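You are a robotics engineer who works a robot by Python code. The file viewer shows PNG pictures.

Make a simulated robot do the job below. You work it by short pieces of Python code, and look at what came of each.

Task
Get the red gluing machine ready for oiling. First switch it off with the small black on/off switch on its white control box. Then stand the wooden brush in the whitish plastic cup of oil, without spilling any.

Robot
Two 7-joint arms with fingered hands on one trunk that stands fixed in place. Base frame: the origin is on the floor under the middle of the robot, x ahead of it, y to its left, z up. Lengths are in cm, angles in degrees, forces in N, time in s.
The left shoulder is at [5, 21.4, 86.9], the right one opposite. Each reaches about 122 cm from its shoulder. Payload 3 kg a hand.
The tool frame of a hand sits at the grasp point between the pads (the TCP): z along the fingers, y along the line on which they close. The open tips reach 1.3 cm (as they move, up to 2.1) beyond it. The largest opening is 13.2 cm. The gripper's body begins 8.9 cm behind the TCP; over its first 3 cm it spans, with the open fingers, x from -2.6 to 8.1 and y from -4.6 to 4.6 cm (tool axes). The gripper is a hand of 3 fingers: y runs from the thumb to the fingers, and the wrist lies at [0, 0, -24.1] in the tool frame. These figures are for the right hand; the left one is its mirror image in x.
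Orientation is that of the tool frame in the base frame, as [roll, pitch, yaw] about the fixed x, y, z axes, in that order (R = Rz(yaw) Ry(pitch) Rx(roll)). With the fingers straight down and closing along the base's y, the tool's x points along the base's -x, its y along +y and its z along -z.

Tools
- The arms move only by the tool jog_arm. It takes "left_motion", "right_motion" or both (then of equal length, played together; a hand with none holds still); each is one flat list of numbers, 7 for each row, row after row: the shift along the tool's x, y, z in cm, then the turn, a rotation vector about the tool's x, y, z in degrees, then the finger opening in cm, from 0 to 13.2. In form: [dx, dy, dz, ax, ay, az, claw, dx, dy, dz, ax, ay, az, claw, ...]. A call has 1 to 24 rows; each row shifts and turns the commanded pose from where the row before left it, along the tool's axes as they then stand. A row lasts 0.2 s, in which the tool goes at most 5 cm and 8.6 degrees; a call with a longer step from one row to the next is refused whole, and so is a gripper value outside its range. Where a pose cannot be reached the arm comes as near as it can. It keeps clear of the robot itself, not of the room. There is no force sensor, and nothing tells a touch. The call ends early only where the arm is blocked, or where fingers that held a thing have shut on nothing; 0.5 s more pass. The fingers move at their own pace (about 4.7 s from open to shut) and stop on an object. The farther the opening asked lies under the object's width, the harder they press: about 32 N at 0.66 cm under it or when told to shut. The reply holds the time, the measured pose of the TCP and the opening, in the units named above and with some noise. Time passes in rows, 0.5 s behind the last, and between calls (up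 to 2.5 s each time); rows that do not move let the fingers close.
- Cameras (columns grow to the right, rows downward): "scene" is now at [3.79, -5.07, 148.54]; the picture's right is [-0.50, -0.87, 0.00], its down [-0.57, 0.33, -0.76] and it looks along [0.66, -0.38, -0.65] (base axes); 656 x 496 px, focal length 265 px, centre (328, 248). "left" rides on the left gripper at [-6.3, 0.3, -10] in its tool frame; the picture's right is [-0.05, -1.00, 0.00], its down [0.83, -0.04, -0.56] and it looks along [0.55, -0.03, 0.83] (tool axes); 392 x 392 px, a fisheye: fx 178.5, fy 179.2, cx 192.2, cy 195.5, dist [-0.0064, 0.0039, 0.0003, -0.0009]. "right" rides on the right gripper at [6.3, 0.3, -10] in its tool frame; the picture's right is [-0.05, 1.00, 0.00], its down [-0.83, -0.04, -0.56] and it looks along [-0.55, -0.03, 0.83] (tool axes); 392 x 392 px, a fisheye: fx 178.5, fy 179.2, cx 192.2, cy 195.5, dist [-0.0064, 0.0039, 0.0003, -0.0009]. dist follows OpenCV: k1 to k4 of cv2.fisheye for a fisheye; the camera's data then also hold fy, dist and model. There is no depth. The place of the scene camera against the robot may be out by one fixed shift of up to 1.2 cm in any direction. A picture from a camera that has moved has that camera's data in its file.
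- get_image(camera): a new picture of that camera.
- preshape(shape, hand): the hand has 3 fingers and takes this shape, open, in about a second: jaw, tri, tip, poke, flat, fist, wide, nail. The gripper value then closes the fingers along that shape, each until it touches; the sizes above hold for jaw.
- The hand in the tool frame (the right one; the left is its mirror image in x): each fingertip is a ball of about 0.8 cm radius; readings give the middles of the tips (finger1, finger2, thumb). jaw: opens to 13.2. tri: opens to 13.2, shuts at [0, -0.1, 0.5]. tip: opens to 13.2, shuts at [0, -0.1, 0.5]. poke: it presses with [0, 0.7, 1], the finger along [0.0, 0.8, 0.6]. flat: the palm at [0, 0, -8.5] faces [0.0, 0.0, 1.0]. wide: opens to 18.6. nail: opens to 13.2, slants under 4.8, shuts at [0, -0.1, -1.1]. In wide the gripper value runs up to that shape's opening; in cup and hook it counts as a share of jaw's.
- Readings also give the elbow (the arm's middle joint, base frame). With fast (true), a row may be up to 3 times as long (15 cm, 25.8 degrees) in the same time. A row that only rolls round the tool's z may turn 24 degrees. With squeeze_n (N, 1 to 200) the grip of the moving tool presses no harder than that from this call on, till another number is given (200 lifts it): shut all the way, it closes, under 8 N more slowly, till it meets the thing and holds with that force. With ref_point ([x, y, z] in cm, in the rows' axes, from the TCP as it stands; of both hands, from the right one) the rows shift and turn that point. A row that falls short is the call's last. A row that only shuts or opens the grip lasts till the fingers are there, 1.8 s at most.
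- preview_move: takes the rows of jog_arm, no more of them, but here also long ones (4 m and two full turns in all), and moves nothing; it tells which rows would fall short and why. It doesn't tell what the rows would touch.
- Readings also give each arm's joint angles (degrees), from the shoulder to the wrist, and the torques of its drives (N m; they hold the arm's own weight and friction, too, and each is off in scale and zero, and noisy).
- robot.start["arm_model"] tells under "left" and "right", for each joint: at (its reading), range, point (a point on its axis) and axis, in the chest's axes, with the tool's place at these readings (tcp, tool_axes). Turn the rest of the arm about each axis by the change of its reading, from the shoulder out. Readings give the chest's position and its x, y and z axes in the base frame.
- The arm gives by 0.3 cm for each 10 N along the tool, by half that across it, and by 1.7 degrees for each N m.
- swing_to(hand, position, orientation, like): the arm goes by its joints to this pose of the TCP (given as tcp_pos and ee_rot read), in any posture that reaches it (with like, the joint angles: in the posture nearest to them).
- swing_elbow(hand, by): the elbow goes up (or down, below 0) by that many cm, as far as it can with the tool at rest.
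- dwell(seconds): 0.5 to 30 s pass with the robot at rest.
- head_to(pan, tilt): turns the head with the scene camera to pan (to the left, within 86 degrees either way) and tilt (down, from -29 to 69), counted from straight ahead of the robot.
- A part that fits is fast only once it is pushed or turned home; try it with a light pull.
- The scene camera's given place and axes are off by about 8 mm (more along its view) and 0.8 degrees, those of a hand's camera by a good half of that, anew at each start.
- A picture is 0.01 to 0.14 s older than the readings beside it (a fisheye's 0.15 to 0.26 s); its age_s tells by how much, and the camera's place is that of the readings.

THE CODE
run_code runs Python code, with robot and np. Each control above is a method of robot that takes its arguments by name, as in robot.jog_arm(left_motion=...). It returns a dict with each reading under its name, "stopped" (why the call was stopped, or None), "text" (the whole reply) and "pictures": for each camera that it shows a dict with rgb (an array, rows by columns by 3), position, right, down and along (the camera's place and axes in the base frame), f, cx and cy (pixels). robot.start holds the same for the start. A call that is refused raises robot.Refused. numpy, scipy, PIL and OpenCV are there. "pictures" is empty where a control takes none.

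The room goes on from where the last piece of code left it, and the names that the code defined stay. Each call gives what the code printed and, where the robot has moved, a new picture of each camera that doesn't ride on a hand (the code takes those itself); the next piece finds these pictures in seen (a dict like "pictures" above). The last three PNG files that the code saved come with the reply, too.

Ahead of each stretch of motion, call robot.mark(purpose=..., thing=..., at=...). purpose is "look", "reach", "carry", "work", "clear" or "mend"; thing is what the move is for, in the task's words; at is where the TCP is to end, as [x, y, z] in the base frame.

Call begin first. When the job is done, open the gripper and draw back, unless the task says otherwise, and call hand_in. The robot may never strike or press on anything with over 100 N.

Request:
begin()

```text
The code runs in /workdir/runs/start0.
t: 0.0
left_tcp_pos: [43.64, -3.46, 119.01]
left_ee_rot: [179.9, 0.0, 152.6]
left_finger_gap: 13.18
left_shape: jaw
left_fingertips: [[-1.2, 7.44, 0.54], [1.19, 7.3, 0.43], [0.01, -7.55, 0.34]]
left_joint angles: [-29.7, 3.5, -1.8, 16.5, 3.6, 34.5, 93.9]
left_joint torques: [0.43, -12.85, 0.75, -3.49, 0.15, -0.19, 0.08]
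left_elbow: [21.92, 9.62, 148.87]
right_tcp_pos: [46.17, -52.49, 110.62]
right_ee_rot: [180.0, 0.0, 152.7]
right_finger_gap: 13.18
right_shape: jaw
right_fingertips: [[1.17, 7.44, 0.44], [-1.28, 7.36, 0.48], [-0.03, -7.51, 0.37]]
right_joint angles: [45.4, 5.8, -5.7, 17.8, 11.0, 30.3, -104.4]
right_joint torques: [-1.0, -22.67, 2.64, -5.05, 0.12, 0.14, 0.01]
right_elbow: [27.57, -35.89, 144.82]
chest position: [-0.02, 0.1, 95.36]
chest axes: [[1.0, 0.0, 0.0], [0.0, 1.0, 0.0], [0.0, 0.0, 1.0]]
head pan, tilt: [-30.0, 40.8]
at 0 s; pictures: scene
```

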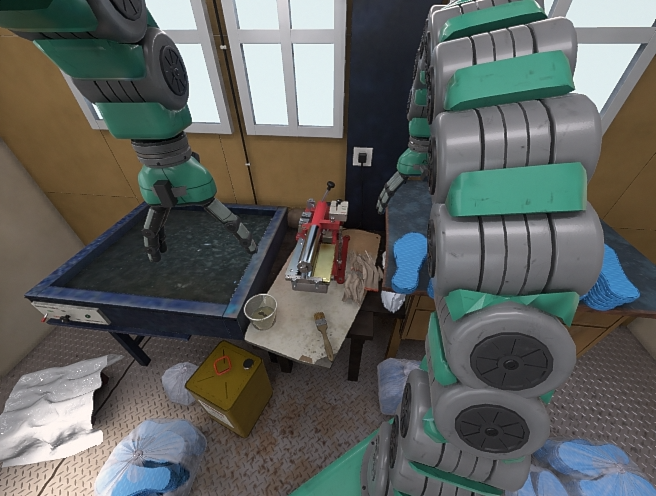

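```python
from PIL import Image
import cv2, json
print(robot.start.keys())
print(robot.start['arm_model'])
P={}
for c in ['scene','left','right']:
    r=robot.get_image(camera=c)
    p=r['pictures'][c]; P[c]=p
    print(c,{k:v for k,v in p.items() if k!='rgb'})
Image.fromarray(P['scene']['rgb'][160:390,220:420]).resize((1000,1150),Image.LANCZOS).save('s.png')
Image.fromarray(P['left']['rgb']).resize((980,980),Image.LANCZOS).save('l.png')
Image.fromarray(P['right']['rgb']).resize((980,980),Image.LANCZOS).save('r.png')
```

```text
dict_keys(['stopped', 'text', 't', 'left_tcp_pos', 'left_ee_rot', 'left_finger_gap', 'left_shape', 'left_fingertips', 'left_joint angles', 'left_joint torques', 'left_elbow', 'right_tcp_pos', 'right_ee_rot', 'right_finger_gap', 'right_shape', 'right_fingertips', 'right_joint angles', 'right_joint torques', 'right_elbow', 'chest position', 'chest axes', 'head pan, tilt', 'pictures', 'arm_model'])
{'left': {'at': [-29.68, 3.47, -1.78, 16.49, 3.6, 34.52, 93.89], 'range': [[-141.0, 141.0], [-24.0, 37.0], [-36.0, 36.0], [-17.0, 37.0], [-164.0, 164.0], [-39.0, 39.0], [-172.0, 172.0]], 'point': [[5.0, 21.37, -8.5], [6.2, 20.69, 15.08], [8.46, 19.13, 29.98], [22.04, 9.53, 53.44], [28.34, 5.72, 55.21], [43.51, -3.46, 47.8], [43.51, -3.46, 41.8]], 'axis': [[0.0, 0.0, 1.0], [1.4855, 2.6064, 0.0], [-1.7089, 0.974, 0.3619], [2.0158, 3.4463, 0.2441], [-0.8318, 0.5032, -0.2344], [1.5527, 2.5669, -0.0001], [0.0001, 0.0, 1.0]], 'slides': [False, False, False, False, False, False, False], 'tcp': [43.51, -3.46, 23.66], 'tool_axes': [[-0.8887, 0.4584, 0.0001], [0.4584, 0.8887, 0.0], [-0.0001, 0.0, -1.0]]}, 'right': {'at': [45.37, 5.82, -5.75, 17.81, 10.96, 30.32, -104.4], 'range': [[-141.0, 141.0], [-24.0, 37.0], [-36.0, 36.0], [-17.0, 37.0], [-164.0, 164.0], [-39.0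, 39.0], [-172.0, 172.0]], 'point': [[5.0, -21.38, -8.5], [6.61, -23.01, 14.96], [10.34, -25.7, 29.37], [27.8, -36.16, 49.33], [33.45, -41.2, 49.46], [46.13, -52.49, 39.32], [46.13, -52.49, 33.32]], 'axis': [[0.0, 0.0, -1.0], [2.1349, 2.1076, 0.0], [1.3404, -1.3577, -0.6001], [2.6214, 2.924, -0.7603], [0.7466, -0.665, 0.0168], [1.9953, 2.2402, 0.0002], [0.0001, 0.0, -1.0]], 'slides': [False, False, False, False, False, False, False], 'tcp': [46.13, -52.49, 15.18], 'tool_axes': [[-0.8887, 0.4585, -0.0001], [0.4585, 0.8887, 0.0], [0.0001, 0.0, -1.0]]}}
scene {'position': array([  3.79,  -5.07, 148.54]), 'right': array([-0.4992, -0.8665,  0.    ]), 'down': array([-0.5664,  0.3263, -0.7568]), 'along': array([ 0.6557, -0.3778, -0.6536]), 'f': 264.7, 'cx': 328.0, 'cy': 248.0, 'age_s': 0.035}
left {'position': array([ 49.22,  -6.1 , 128.95]), 'right': array([-4.118e-01, -9.113e-01, -7.000e-04]), 'down': array([-0.7581,  0.3421,  0.5553]), 'along': array([-0.5058,  0.2293, -0.8316]), 'f': 178.5, 'cx': 192.2, 'cy': 195.5, 'fy': 179.2, 'dist': array([-0.0064,  0.0039,  0.0003, -0.0009]), 'model': 'fisheye', 'age_s': 0.161}
right {'position': array([ 40.71, -49.32, 120.53]), 'right': array([ 5.043e-01,  8.636e-01, -5.000e-04]), 'down': array([ 0.7177, -0.4188,  0.5562]), 'along': array([ 0.4801, -0.2808, -0.831 ]), 'f': 178.5, 'cx': 192.2, 'cy': 195.5, 'fy': 179.2, 'dist': array([-0.0064,  0.0039,  0.0003, -0.0009]), 'model': 'fisheye', 'age_s': 0.209}
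at 2 s; pictures: s.png, l.png, r.png
```

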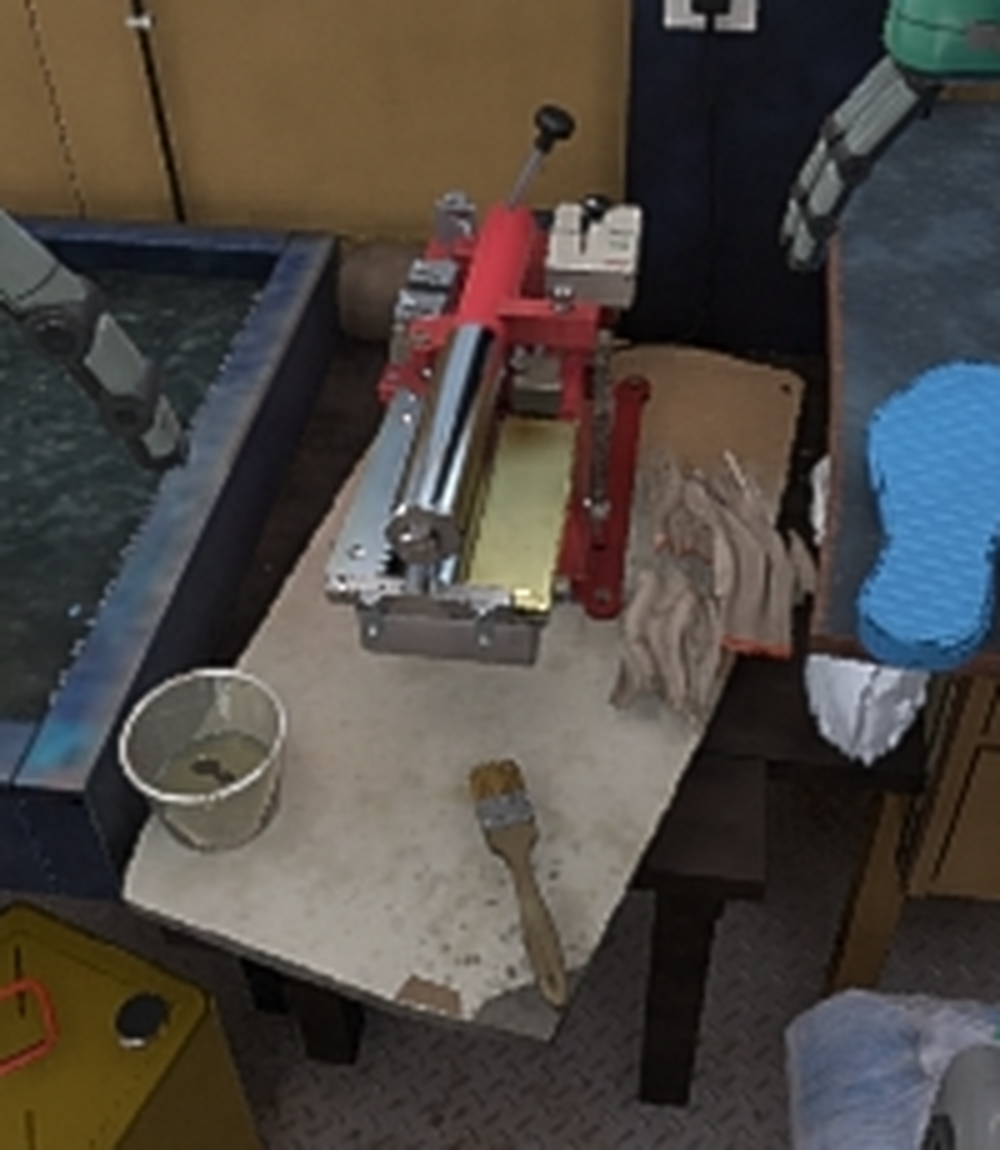

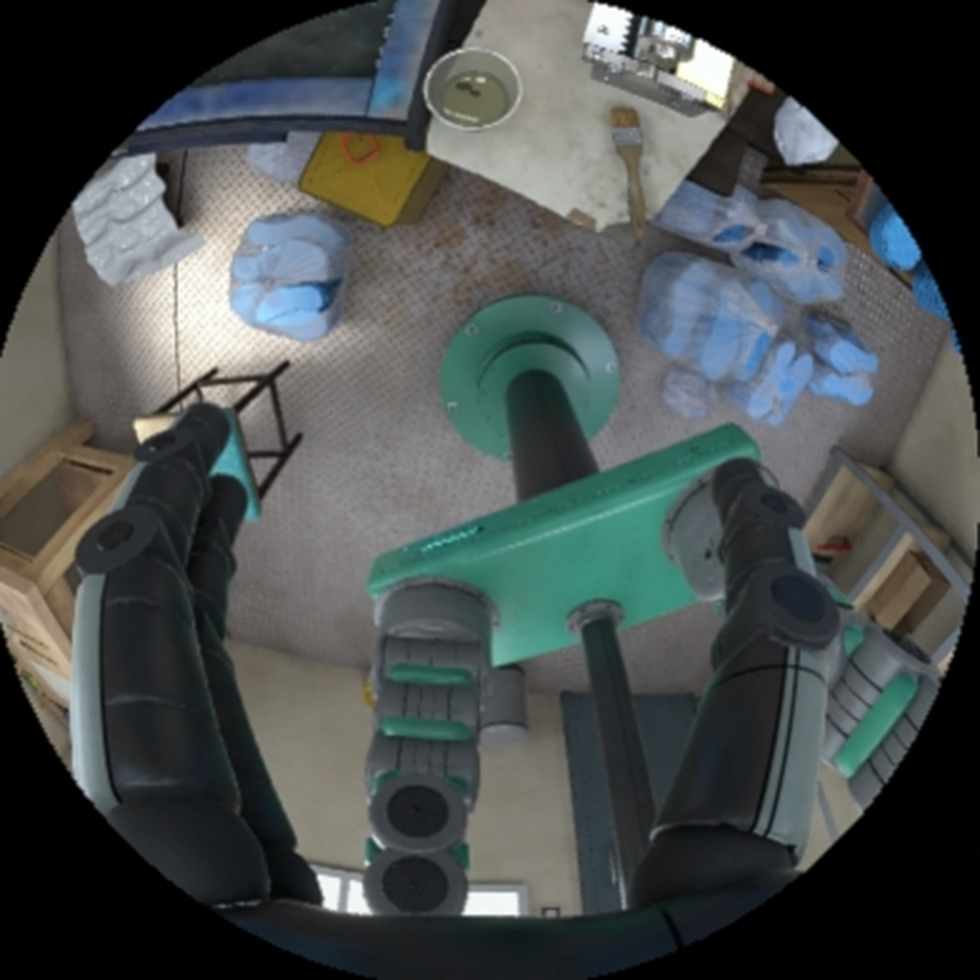

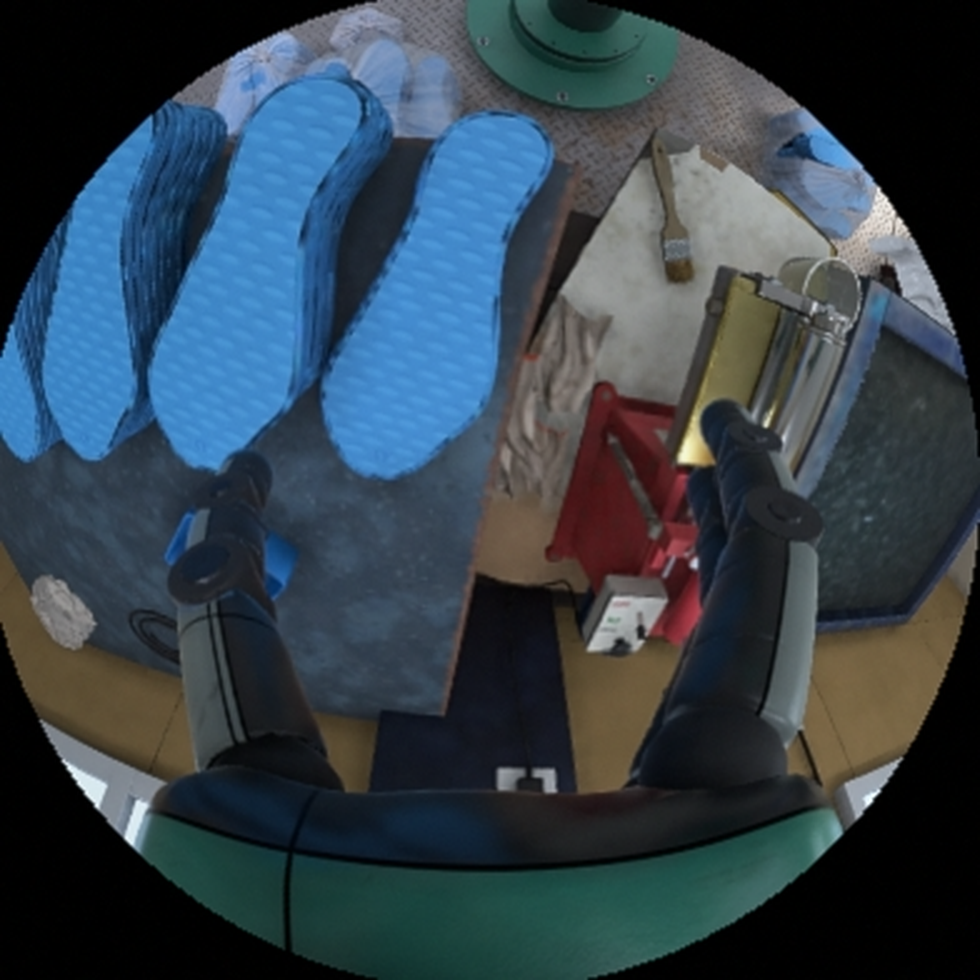

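```python
from scipy.spatial.transform import Rotation as Rot
from PIL import ImageDraw
def ray(p,u,v):
    if p.get('model')=='fisheye':
        x=(u-p['cx'])/p['f']; y=(v-p['cy'])/p['fy']
        rd=np.hypot(x,y); th=rd; k=p['dist']
        for _ in range(20):
            th=rd/(1+k[0]*th**2+k[1]*th**4+k[2]*th**6+k[3]*th**8)
        d=np.array([x/rd*np.sin(th),y/rd*np.sin(th),np.cos(th)])
    else:
        d=np.array([(u-p['cx'])/p['f'],(v-p['cy'])/p['f'],1.])
    w=d[0]*p['right']+d[1]*p['down']+d[2]*p['along']
    return np.array(p['position'],float),w/np.linalg.norm(w)
def proj(p,X):
    d=np.array(X,float)-p['position']
    x,y,z=d@p['right'],d@p['down'],d@p['along']
    if p.get('model')=='fisheye':
        r=np.hypot(x,y); th=np.arctan2(r,z); k=p['dist']
        t=th*(1+k[0]*th**2+k[1]*th**4+k[2]*th**6+k[3]*th**8)
        return np.array([p['cx']+p['f']*t*x/r,p['cy']+p['fy']*t*y/r])
    return np.array([p['cx']+p['f']*x/z,p['cy']+p['f']*y/z])
def tri(obs):
    A=np.zeros((3,3)); b=np.zeros(3); rs=[]
    for p,u,v in obs:
        o,d=ray(p,u,v); M=np.eye(3)-np.outer(d,d); A+=M; b+=M@o; rs.append((o,M))
    X=np.linalg.solve(A,b)
    return X.round(2),[round(float(np.linalg.norm(M@(X-o))),2) for o,M in rs]
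def onz(p,u,v,z):
    o,d=ray(p,u,v); return (o+d*(z-o[2])/d[2]).round(2)
def shot(c,n=4):
    ims=[]; ps=[]
    for i in range(n):
        p=robot.get_image(camera=c)['pictures'][c]; ims.append(p['rgb'].astype(float)); ps.append(p)
    p=dict(p); p['rgb']=np.mean(ims,0).round().astype(np.uint8)
    for k in ['position','right','down','along']:
        p[k]=np.mean([q[k] for q in ps],0)
    return p
def crop(p,u0,v0,u1,v1,name,s=None,pts=None,step=10,gamma=1.0):
    s=s or int(1000/max(u1-u0,v1-v0))
    a=p['rgb'][v0:v1,u0:u1]
    if gamma!=1: a=(255*(a/255.)**gamma).astype(np.uint8)
    im=Image.fromarray(a).resize(((u1-u0)*s,(v1-v0)*s),Image.BICUBIC)
    d=ImageDraw.Draw(im)
    for u in range((u0//step+1)*step,u1,step):
        x=(u-u0+.5)*s; d.line([x,0,x,8],fill=(255,255,0)); d.text((x+2,8),str(u),fill=(255,255,0))
    for v in range((v0//step+1)*step,v1,step):
        y=(v-v0+.5)*s; d.line([0,y,8,y],fill=(255,255,0)); d.text((10,y-4),str(v),fill=(255,255,0))
    if pts is not None:
        for X in pts:
            u,v=proj(p,X); x=(u-u0+.5)*s; y=(v-v0+.5)*s
            d.ellipse([x-3,y-3,x+3,y+3],outline=(0,255,0))
    im.save(name); print(name,'origin',u0,v0,'scale',s)
for c in P: P[c]=shot(c,4)
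P0=dict(P)
crop(P['scene'],305,175,365,235,'s.png')
crop(P['right'],220,215,280,275,'r.png')
```

```text
s.png origin 305 175 scale 16
r.png origin 220 215 scale 16
at 6 s; pictures: s.png, r.png
```

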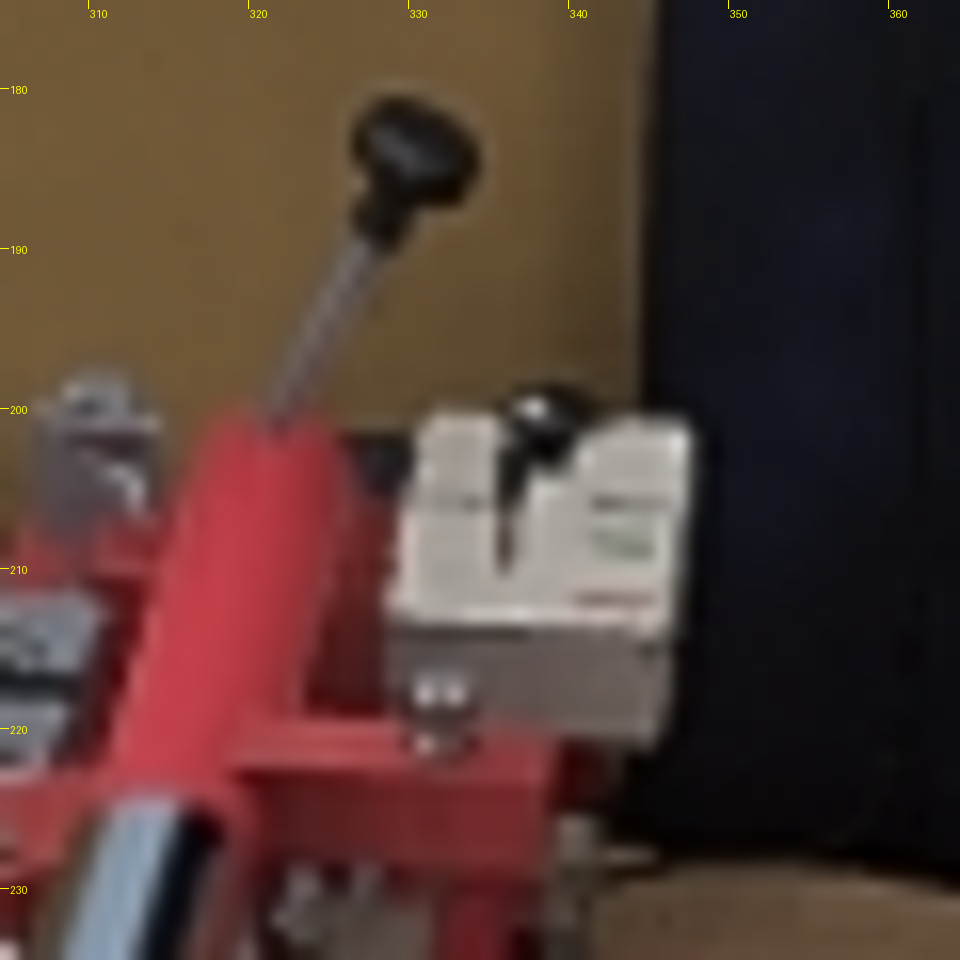

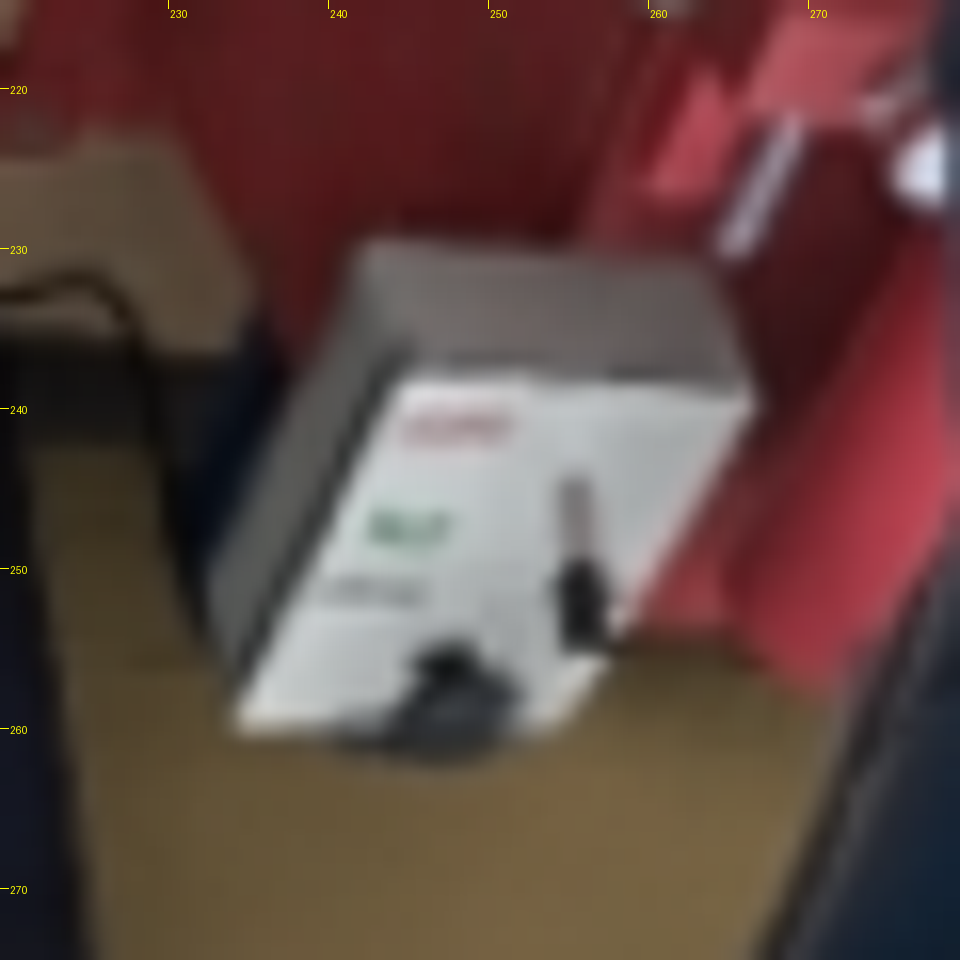

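```python
S,L,R=P['scene'],P['left'],P['right']
for n,a,b in [('nl',(328.7,212.5),(266.5,239.3)),('nr',(346,213.5),(244.3,238)),('fr',(347.5,201),(234,260)),('fl',(331,200.3),(254,260)),('tb',(336,210),(255.3,244.5)),('tt',(336.5,202.5),(256.3,255)),('knob',(339,200.5),(247.5,259.5))]:
    print(n,tri([(S,*a),(R,*b)]))
crop(S,235,280,345,375,'s.png')
crop(L,160,5,280,105,'l.png')
crop(R,240,40,360,140,'r.png')
```

```text
nl (array([ 80.06, -49.37,  90.75]), [0.11, 0.11])
nr (array([ 75.27, -54.4 ,  91.31]), [0.16, 0.16])
fr (array([ 82.98, -60.12,  91.16]), [0.19, 0.19])
fl (array([ 88.22, -55.23,  90.25]), [0.19, 0.19])
tb (array([ 80. , -52.7,  90.9]), [0.09, 0.09])
tt (array([ 80.82, -53.36,  93.69]), [0.11, 0.11])
knob (array([ 83.8 , -56.42,  92.09]), [0.17, 0.17])
s.png origin 235 280 scale 9
l.png origin 160 5 scale 8
r.png origin 240 40 scale 8
at 6 s; pictures: s.png, l.png, r.png
```

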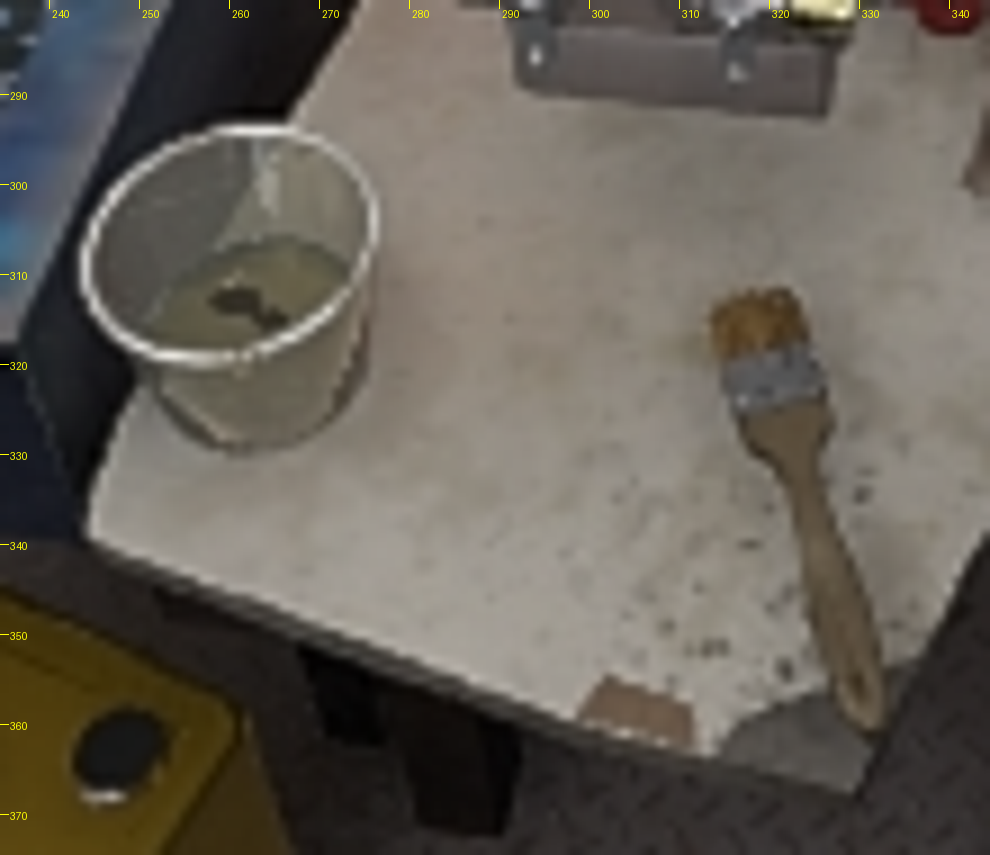

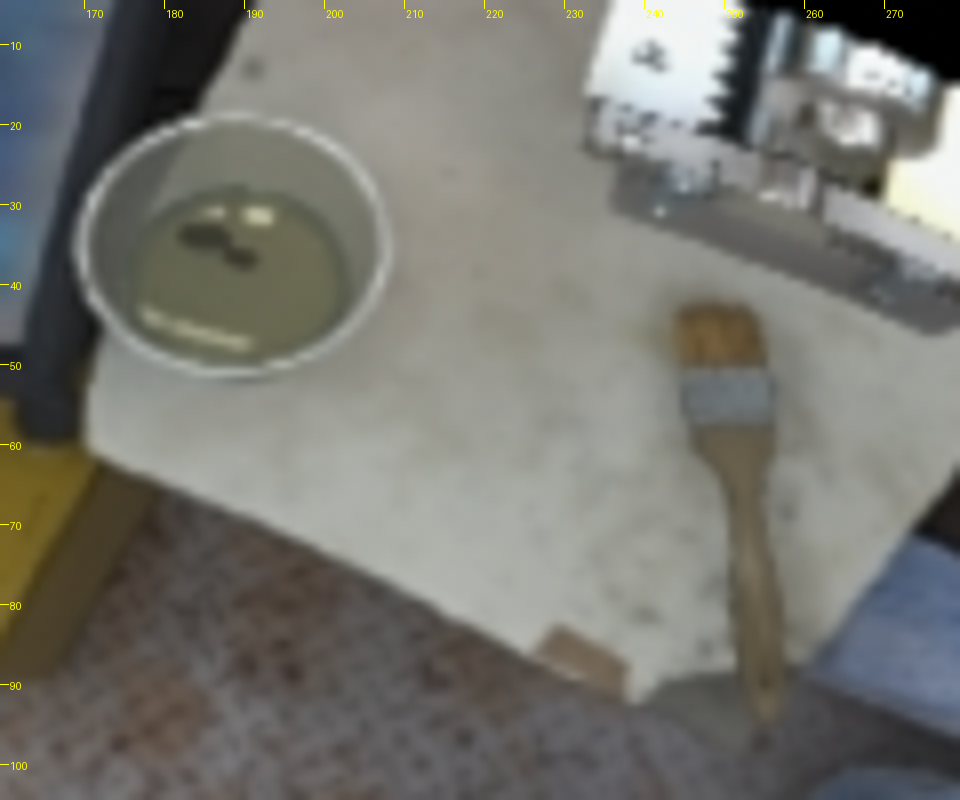

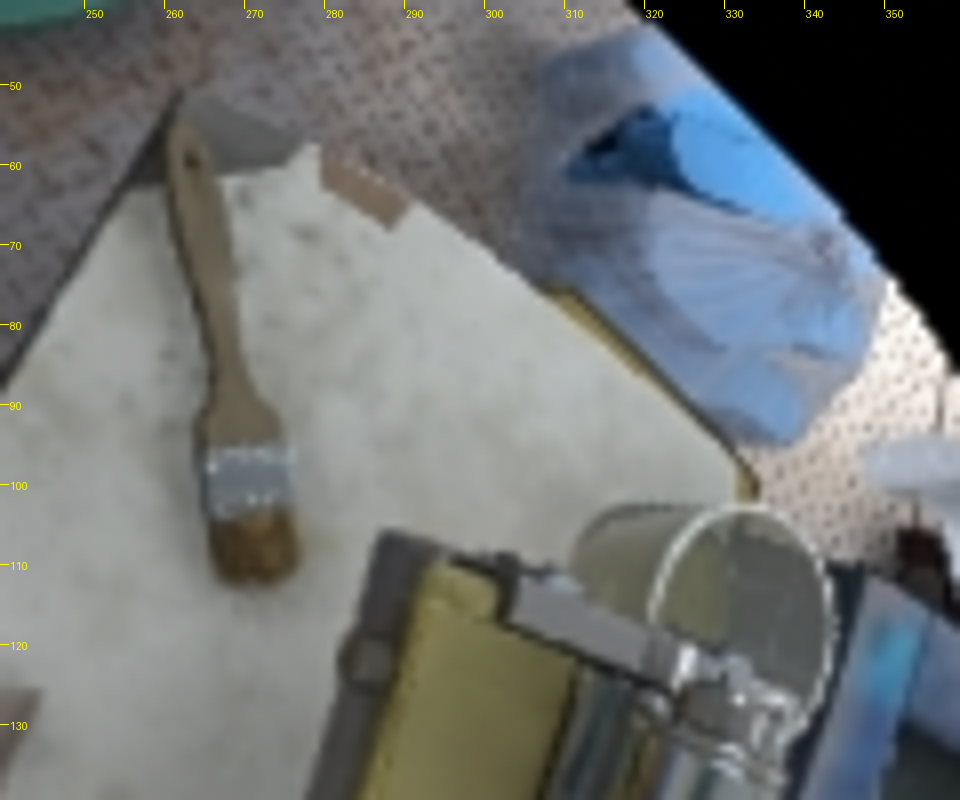

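```python
def c2(x,y,u0,v0,s): return (u0+x/s-.5, v0+y/s-.5)
fs=lambda x,y:(S,*c2(x,y,235,280,9)); fl=lambda x,y:(L,*c2(x,y,160,5,8)); fr=lambda x,y:(R,*c2(x,y,240,40,8))
pts={'ferrule':[fs(773,378),fl(728,396),fr(249,479)],
'bristle end':[fs(748,296),fl(715,306),fr(257,583)],
'hole':[fs(858,686),fl(764,690),fr(191,159)],
'end':[fs(870,728),fl(766,725),fr(184,122)],
'tape1':[fs(608,676),fl(560,625),fr(391,230)],
'tape2':[fs(692,703),fl(628,664),fr(321,185)],
'cornerL':[fs(87,537),fl(86,453)],
'oilspot':[fs(237,301),fl(205,236)],
}
for k,o in pts.items():
    print(k,tri(o), tri(o[1:]) if len(o)==3 else '')
from scipy.optimize import least_squares
rim=[fs(*a) for a in [(255,129),(84,265),(375,215),(200,359),(130,180),(330,305),(330,150),(115,330)]]+[fl(*a) for a in [(238,117),(79,245),(388,245),(235,375),(125,155),(345,160),(345,335),(125,335)]]+[fr(*a) for a in [(745,508),(654,610),(832,620),(680,545),(810,550)]]
def res(x):
    return [np.linalg.norm(onzz(p,u,v,x[2])[:2]-x[:2])-x[3] for p,u,v in rim]
def onzz(p,u,v,z):
    o,d=ray(p,u,v); return (o+d*(z-o[2])/d[2])
f=least_squares(res,[60,-10,70,6]); print(f.x,np.round(f.fun,2))
```

```text
ferrule (array([ 53.67, -29.66,  66.18]), [1.0, 0.87, 0.64]) (array([ 53.98, -29.35,  66.99]), [0.51, 0.51])
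bristle end (array([ 57.82, -30.87,  65.85]), [0.92, 0.89, 0.59]) (array([ 58.05, -30.61,  66.68]), [0.54, 0.54])
hole (array([ 40.93, -26.17,  66.12]), [1.03, 0.59, 0.76]) (array([ 41.44, -25.93,  67.21]), [0.2, 0.2])
end (array([ 39.43, -25.73,  66.1 ]), [1.09, 0.56, 0.82]) (array([ 39.98, -25.48,  67.23]), [0.16, 0.16])
tape1 (array([ 46.34, -18.75,  65.18]), [1.07, 0.68, 0.75]) (array([ 46.77, -18.64,  66.33]), [0.27, 0.27])
tape2 (array([ 43.75, -20.93,  65.23]), [0.98, 0.65, 0.69]) (array([ 44.19, -20.79,  66.27]), [0.28, 0.28])
cornerL (array([62.7 , -3.96, 61.54]), [0.25, 0.25]) 
oilspot (array([ 70.17, -12.97,  61.94]), [0.14, 0.14]) 
[ 65.34812824 -12.4338046   73.2090208    5.4852222 ] [-0.66 -0.54  0.72  0.59 -1.14  0.8  -0.1   0.01  0.67  0.3  -0.09 -0.5
  0.65  0.23 -0.45 -0.3  -0.01 -0.68  0.55 -0.43  0.36]
at 6 s; pictures: none, as the robot has not moved
```

```python
crop(S,270,170,400,300,'s.png')
crop(R,200,90,392,300,'r.png',gamma=0.7)
for z in [95,100,105,110]: print(z,onz(S,330.5,184,z),onz(S,321.5,201,z-10))
print(tri([(S,304,266.5),(L,265.5,20),(R,332,128)]))
```

```text
s.png origin 270 170 scale 7
r.png origin 200 90 scale 4
95 [ 93.43 -57.96  95.  ] [ 97.84 -55.79  85.  ]
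100 [ 85.06 -53.02 100.  ] [ 90.44 -51.8   90.  ]
105 [ 76.69 -48.08 105.  ] [ 83.04 -47.81  95.  ]
110 [ 68.32 -43.14 110.  ] [ 75.64 -43.82 100.  ]
(array([ 58.3 , -27.13,  91.09]), [0.76, 1.01, 0.65])
at 6 s; pictures: s.png, r.png
```

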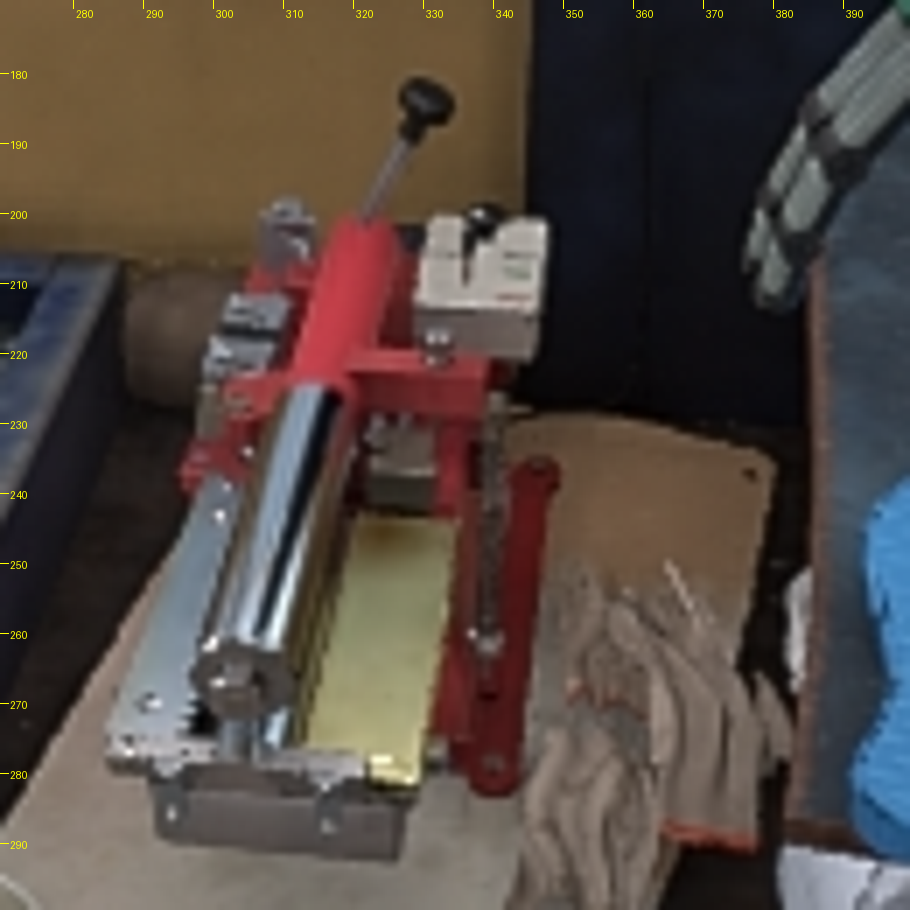

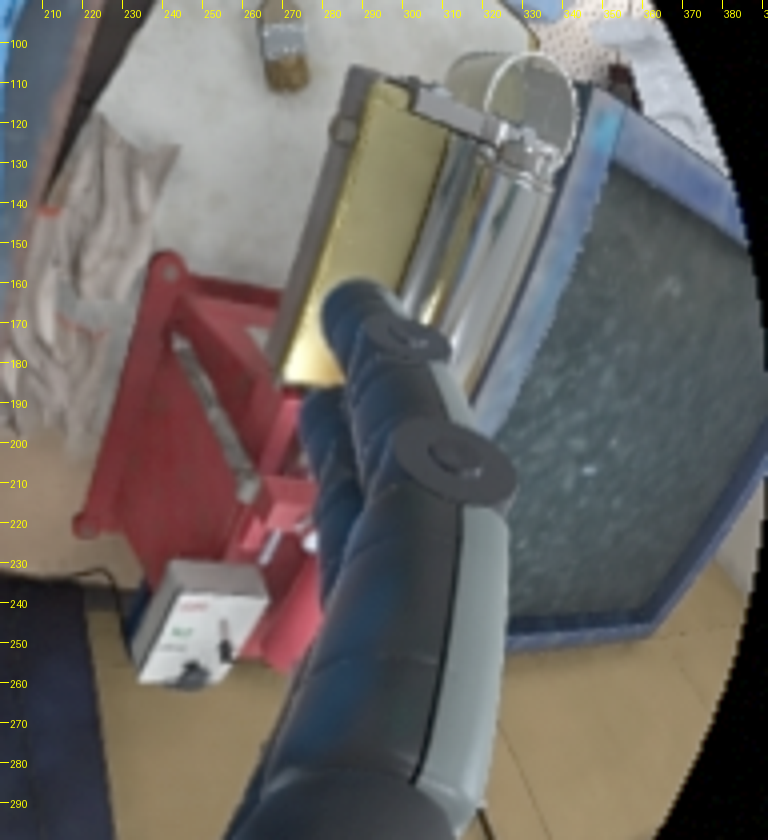

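```python
AM=robot.start['arm_model']; CH=np.array([0,0,95.4])
def fk(h,q,allp=False):
    m=AM[h]; Rm=np.eye(3); t=np.zeros(3); pts=[]
    for i in range(7):
        a=np.array(m['axis'][i]); p=np.array(m['point'][i])
        pts.append(Rm@p+t+CH)
        Ri=Rot.from_rotvec(a*np.radians(q[i]-m['at'][i])).as_matrix()
        t=Rm@(p-Ri@p)+t; Rm=Rm@Ri
    pos=Rm@np.array(m['tcp'])+t+CH; Rt=Rm@np.array(m['tool_axes']).T
    return (pos,Rt,np.array(pts)) if allp else (pos,Rt)
def ik(h,pos,Rt,q0=None):
    m=AM[h]; rg=np.array(m['range']); q0=np.array(m['at'] if q0 is None else q0,float)
    sc=np.array([np.linalg.norm(a) for a in m['axis']])
    def f(q):
        p,R_=fk(h,q); return np.r_[p-pos,Rot.from_matrix(Rt@R_.T).as_rotvec()*30,(q-q0)*sc*0.002]
    s=least_squares(f,np.clip(q0,rg[:,0]+.1,rg[:,1]-.1),bounds=(rg[:,0],rg[:,1]))
    return s.x.round(1),round(float(np.linalg.norm(s.fun[:6])),2)
def eul(e): return Rot.from_euler('xyz',e,degrees=True).as_matrix()
def toolR(head,tilt=0,side=0):
    # head: azimuth of the tool's -x; tilt>0: fingers point forward along head
    return Rot.from_euler('z',head,degrees=True).as_matrix()@Rot.from_euler('x',side,degrees=True).as_matrix()@Rot.from_euler('y',-tilt,degrees=True).as_matrix()@np.diag([-1.,1,-1])
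CMD={h:[np.array(robot.start[h+'_tcp_pos'],float),eul(robot.start[h+'_ee_rot']),13.2] for h in ['left','right']}
def rel(p0,R0,p1,R1,g):
    return list(R0.T@(np.array(p1)-p0))+list(Rot.from_matrix(R0.T@R1).as_rotvec(degrees=True))+[g]
def prev(h,poses):
    p0,R0,g=CMD[h]; rows=[]
    for p1,R1 in poses:
        rows+=rel(p0,R0,p1,R1,g); p0,R0=np.array(p1,float),R1
    r=robot.preview_move(**{h+'_motion':[float(x) for x in rows]}); print(r['text'])
for z in [95,98,100,102,105]: X=onz(S,330.5,184,z); print(X,proj(R,X))
for h in ['right','left']:
  for tilt in [-20,0,15,30,45]:
    print(h,tilt,ik(h,np.array([44,-26.7,67]),toolR(-16,tilt)))
for tilt in [0,20,40]: print(ik('right',np.array([81,-53,94]),toolR(-37,tilt)))
prev('right',[([73,-48,102],toolR(-37,15)),([81,-53,94],toolR(-37,15))])
```

```text
[ 93.43 -57.96  95.  ] [253.36701272 282.98455017]
[ 88.41 -54.99  98.  ] [260.87407047 282.12582473]
[ 85.06 -53.02 100.  ] [266.87408352 281.36487272]
[ 81.71 -51.04 102.  ] [273.97534179 280.36317848]
[ 76.69 -48.08 105.  ] [287.22934652 278.24388382]
right -20 (array([ 25.7,  21. , -14.9,  21. ,  23.1,  17.5, -92.7]), 0.0)
right 0 (array([  16. ,   21. ,   -4.4,   26.3,   19.3,    4. , -101.1]), 0.0)
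right 15 (array([  9.3,  22.4,  -0.3,  28.8,   5.4,  -5.9, -88. ]), 0.0)
right 30 (array([ 13.9,  24.7, -15.1,  30.3,  11.6, -14.4, -67.1]), 0.0)
right 45 (array([ 24. ,  25.1, -36. ,  29.7,  35.2, -16.8, -53.2]), 0.0)
left -20 (array([-46.3,  30.3,   0.8,  -2.4,  10.4,  38. , 121.8]), 1.5)
left 0 (array([-45.9,  24.8,  -3.6,   9. ,   2.1,  23.1, 126.2]), 0.0)
left 15 (array([-44.4,  23.5, -10.3,  13.1,  -6.2,  15.3, 142.4]), 0.0)
left 30 (array([-19.7,  22.4, -36. ,  11. ,  -9.8,  15.4, 172. ]), 0.17)
left 45 (array([-51.5,  25.8,   0.6,  19.8,  57.5,  -9.5,  61.6]), 0.0)
(array([ 25. ,  22.3,  -1.1,  -1.4,   1. ,  36.1, -75.4]), 8.83)
(array([ 23.6,  22.6,  -1.8,  -1.4,  -4.3,  31.9, -74.4]), 2.58)
(array([ 30.2,  18.4,  -9.6,   8.2,  -7.1,  18.1, -61.5]), 0.0)
every row is in reach
right fingertips at the last pose, as now bent (base frame): [[84.6, -46.5, 93.1], [86.4, -47.9, 93.8], [76.5, -59.0, 93.6]]
at 8 s; pictures: scene
```

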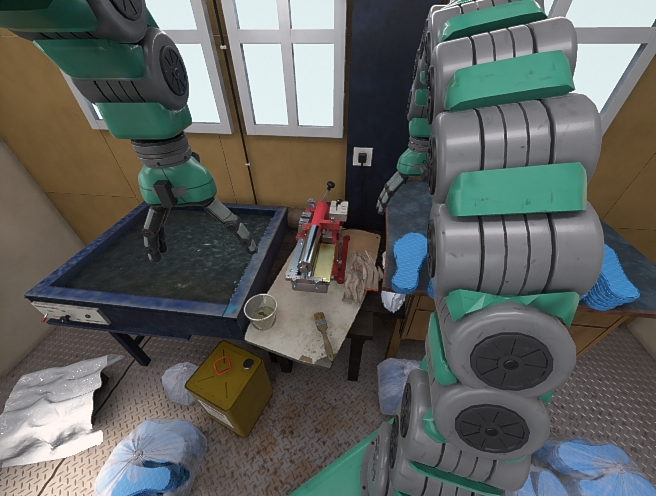

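```python
print('right table corner',tri([(S,382,288),(R,230,66)]))
print('sole near end',tri([(S,404,291),(R,198,45)]),'far',tri([(S,414,233),(R,150,191)]))
robot.mark(purpose='reach',thing='on/off switch',at=[81,-55,94])
r=robot.preshape(shape='poke',hand='right'); print(r['text'])
R1=shot('right'); crop(R1,0,0,392,392,'r.png',s=3,step=20)
```

```text
right table corner (array([ 39.41, -42.53,  91.1 ]), [0.67, 0.67])
sole near end (array([ 34.4 , -45.53,  93.05]), [0.77, 0.77]) far (array([ 50.63, -64.39,  94.67]), [0.66, 0.66])
t: 9.7
left_tcp_pos: [43.64, -3.46, 119.0]
left_ee_rot: [179.9, 0.0, 152.6]
left_finger_gap: 13.18
left_shape: jaw
left_fingertips: [[-1.2, 7.44, 0.54], [1.19, 7.3, 0.43], [0.01, -7.55, 0.34]]
left_joint angles: [-29.7, 3.5, -1.8, 16.5, 3.6, 34.5, 93.9]
left_joint torques: [0.3, -13.46, 0.73, -3.42, 0.2, -0.02, 0.05]
left_elbow: [21.92, 9.62, 148.87]
right_tcp_pos: [46.17, -52.49, 110.62]
right_ee_rot: [180.0, 0.0, 152.7]
right_finger_gap: 0.03
right_shape: poke
right_fingertips: [[1.19, 1.51, -1.87], [-1.11, 1.54, -1.78], [0.08, 2.35, -1.5]]
right_joint angles: [45.4, 5.8, -5.7, 17.8, 11.0, 30.3, -104.4]
right_joint torques: [-0.9, -21.13, 2.85, -4.63, 0.14, 0.06, 0.02]
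right_elbow: [27.57, -35.89, 144.82]
chest position: [-0.02, 0.1, 95.36]
chest axes: [[1.0, 0.0, 0.0], [0.0, 1.0, 0.0], [0.0, 0.0, 1.0]]
head pan, tilt: [-30.0, 40.8]
r.png origin 0 0 scale 3
at 10 s; pictures: scene, r.png
```

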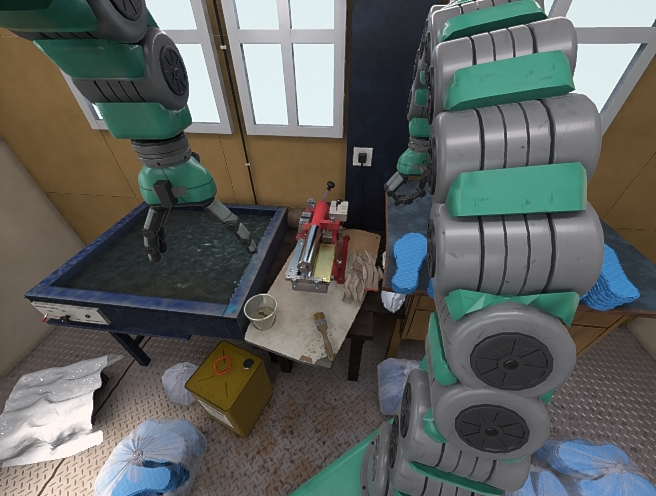

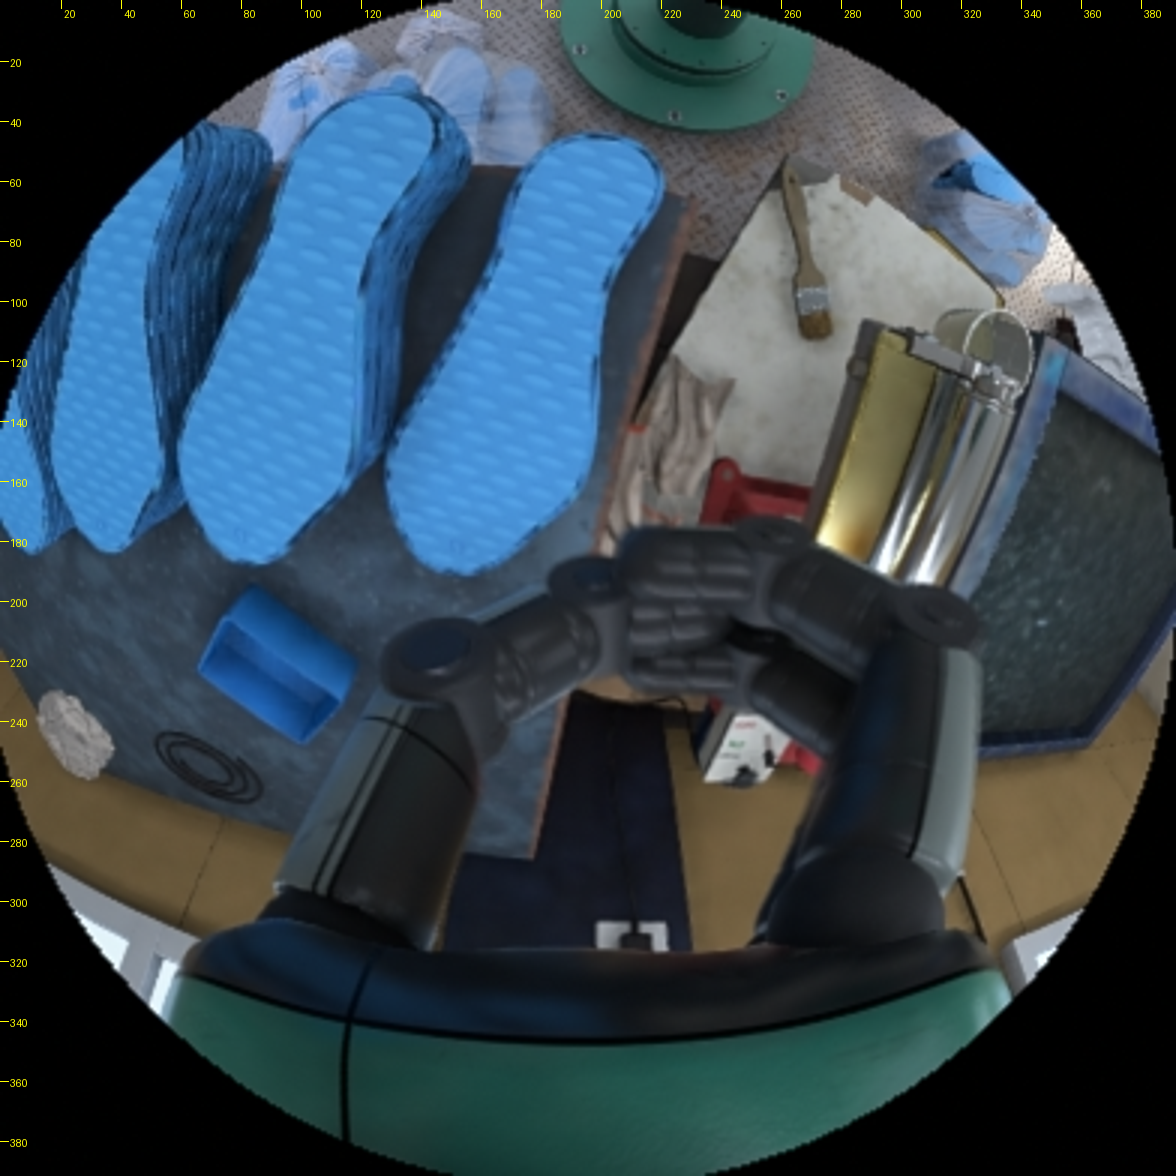

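```python
r=robot.get_image(camera='right'); print(r['text']); print(r.keys())
S1=shot('scene'); crop(S1,370,140,450,220,'s.png',gamma=0.7)
```

```text
taken
dict_keys(['stopped', 'text', 'taken', 'pictures'])
s.png origin 370 140 scale 12
at 13 s; pictures: s.png
```

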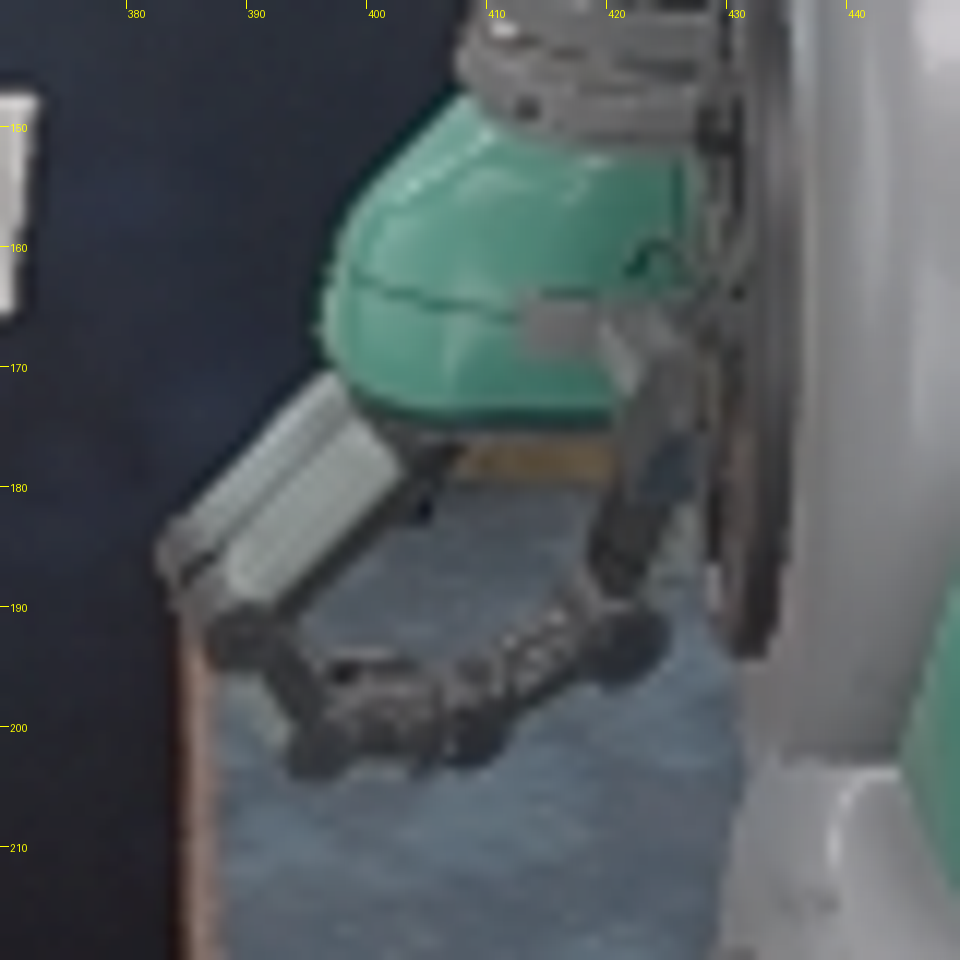

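```python
from scipy.spatial.transform import Slerp
LAST={}
def plan(h,wps,v=3.5,w=6.5,ease=True,smooth=0):
    # wps: list of (pos,R,grip); returns poses per row
    p0,R0,g0=CMD[h]
    Ps=np.array([p0]+[np.array(a[0],float) for a in wps]); Rs=Rot.from_matrix([R0]+[a[1] for a in wps]); G=[g0]+[a[2] for a in wps]
    seg=[max(np.linalg.norm(Ps[i+1]-Ps[i])/v,np.degrees((Rs[i].inv()*Rs[i+1]).magnitude())/w,1e-3) for i in range(len(wps))]
    T=np.r_[0,np.cumsum(seg)]; tot=T[-1]
    n=int(np.ceil(tot))+(2 if ease and tot>1 else 0)
    wt=np.ones(n)
    if ease and n>=4: wt[0]=wt[-1]=1/3; wt[1]=wt[-2]=2/3
    s=np.clip(np.cumsum(wt)/wt.sum()*tot,0,tot); sl=Slerp(T,Rs); out=[]
    for x in s:
        k=min(smooth,x,tot-x); xs=np.clip(np.linspace(x-k,x+k,9),0,tot)
        out.append((np.array([np.interp(xs,T,Ps[:,j]).mean() for j in range(3)]),sl(xs).mean().as_matrix(),float(np.interp(x,T,G))))
    return out
def rows_of(h,poses):
    p0,R0,g=CMD[h]; rows=[]
    for p1,R1,g in poses: rows+=rel(p0,R0,p1,R1,g); p0,R0=p1,R1
    return [float(x) for x in rows]
def show(h,r):
    print('t',r['t'],'stopped',r['stopped'],{k[len(h)+1:]:r[k] for k in r if k.startswith(h+'_')})
def go(h,wps,dry=False,kw={},**a):
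    poses=plan(h,wps,**a)
    if dry:
        print(len(poses),'rows'); k=int(np.ceil(len(poses)/24)); pp=poses[::-1][::k][::-1]
        print(robot.preview_move(**{h+'_motion':rows_of(h,pp)})['text']); return
    for i in range(0,len(poses),24):
        ch=poses[i:i+24]
        r=robot.jog_arm(**{h+'_motion':rows_of(h,ch)},**kw); LAST[h]=r
        CMD[h]=[ch[-1][0],ch[-1][1],ch[-1][2]]
        e=np.array(r[h+'_tcp_pos'])-CMD[h][0]
        if r['stopped'] or np.linalg.norm(e)>1:
            print(r['text']); CMD[h]=[np.array(r[h+'_tcp_pos'],float),eul(r[h+'_ee_rot']),ch[-1][2]]; break
    show(h,r); print('err',e.round(2),Rot.from_matrix(eul(r[h+'_ee_rot'])@CMD[h][1].T).as_rotvec(degrees=True).round(1)); return r
print(onz(R,178,286,91),onz(R,230,66,91))
CMD['right'][2]=0.0
W=[([69,-57,102],toolR(5,40),0.0)]
go('right',W,dry=True)
```

```text
[ 87.88 -82.6   91.  ] [ 39.95 -42.11  91.  ]
10 rows
every row is in reach
right fingertips at the last pose, as now bent (base frame): [[66.5, -55.4, 102.8], [68.4, -55.3, 104.3], [67.5, -54.5, 103.4]]
at 15 s; pictures: scene
```

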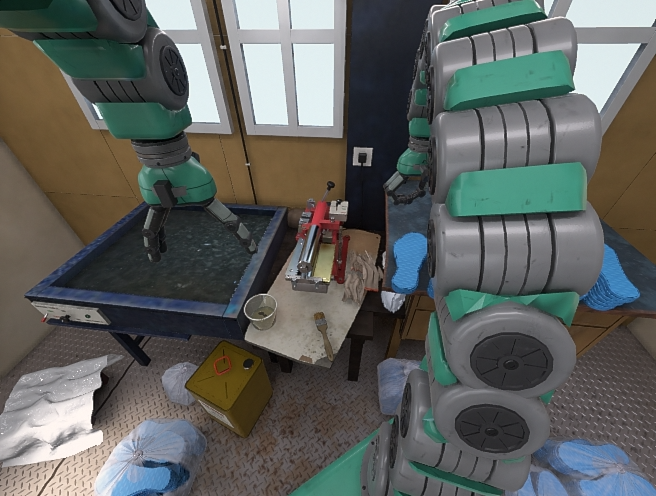

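```python
robot.mark(purpose='reach',thing='on/off switch',at=[69,-57,102])
r=go('right',W)
R2=shot('right'); S2=shot('scene'); crop(R2,0,0,392,392,'r.png',s=3,step=20,pts=[[80,-52.7,90.9],[80.8,-53.4,93.7]])
u,v=proj(R2,[81,-54,92]).astype(int); crop(R2,u-50,v-50,u+50,v+50,'r2.png')
```

```text
t 17.5 stopped None {'tcp_pos': [69.01, -56.91, 102.04], 'ee_rot': [180.0, 40.0, -174.9], 'finger_gap': 0.03, 'shape': 'poke', 'fingertips': [[1.24, 1.93, -2.09], [-1.22, 1.92, -2.1], [0.0, 2.75, -1.84]], 'joint angles': [24.5, 10.2, 14.5, 19.5, 8.4, 13.8, -146.3], 'joint torques': [-0.22, -25.37, -3.57, -5.11, 0.61, 0.1, -0.02], 'elbow': [30.5, -48.17, 134.19]}
err [0.01 0.09 0.04] [0.  0.  0.1]
r.png origin 0 0 scale 3
r2.png origin 155 102 scale 10
at 19 s; pictures: scene, r.png, r2.png
```

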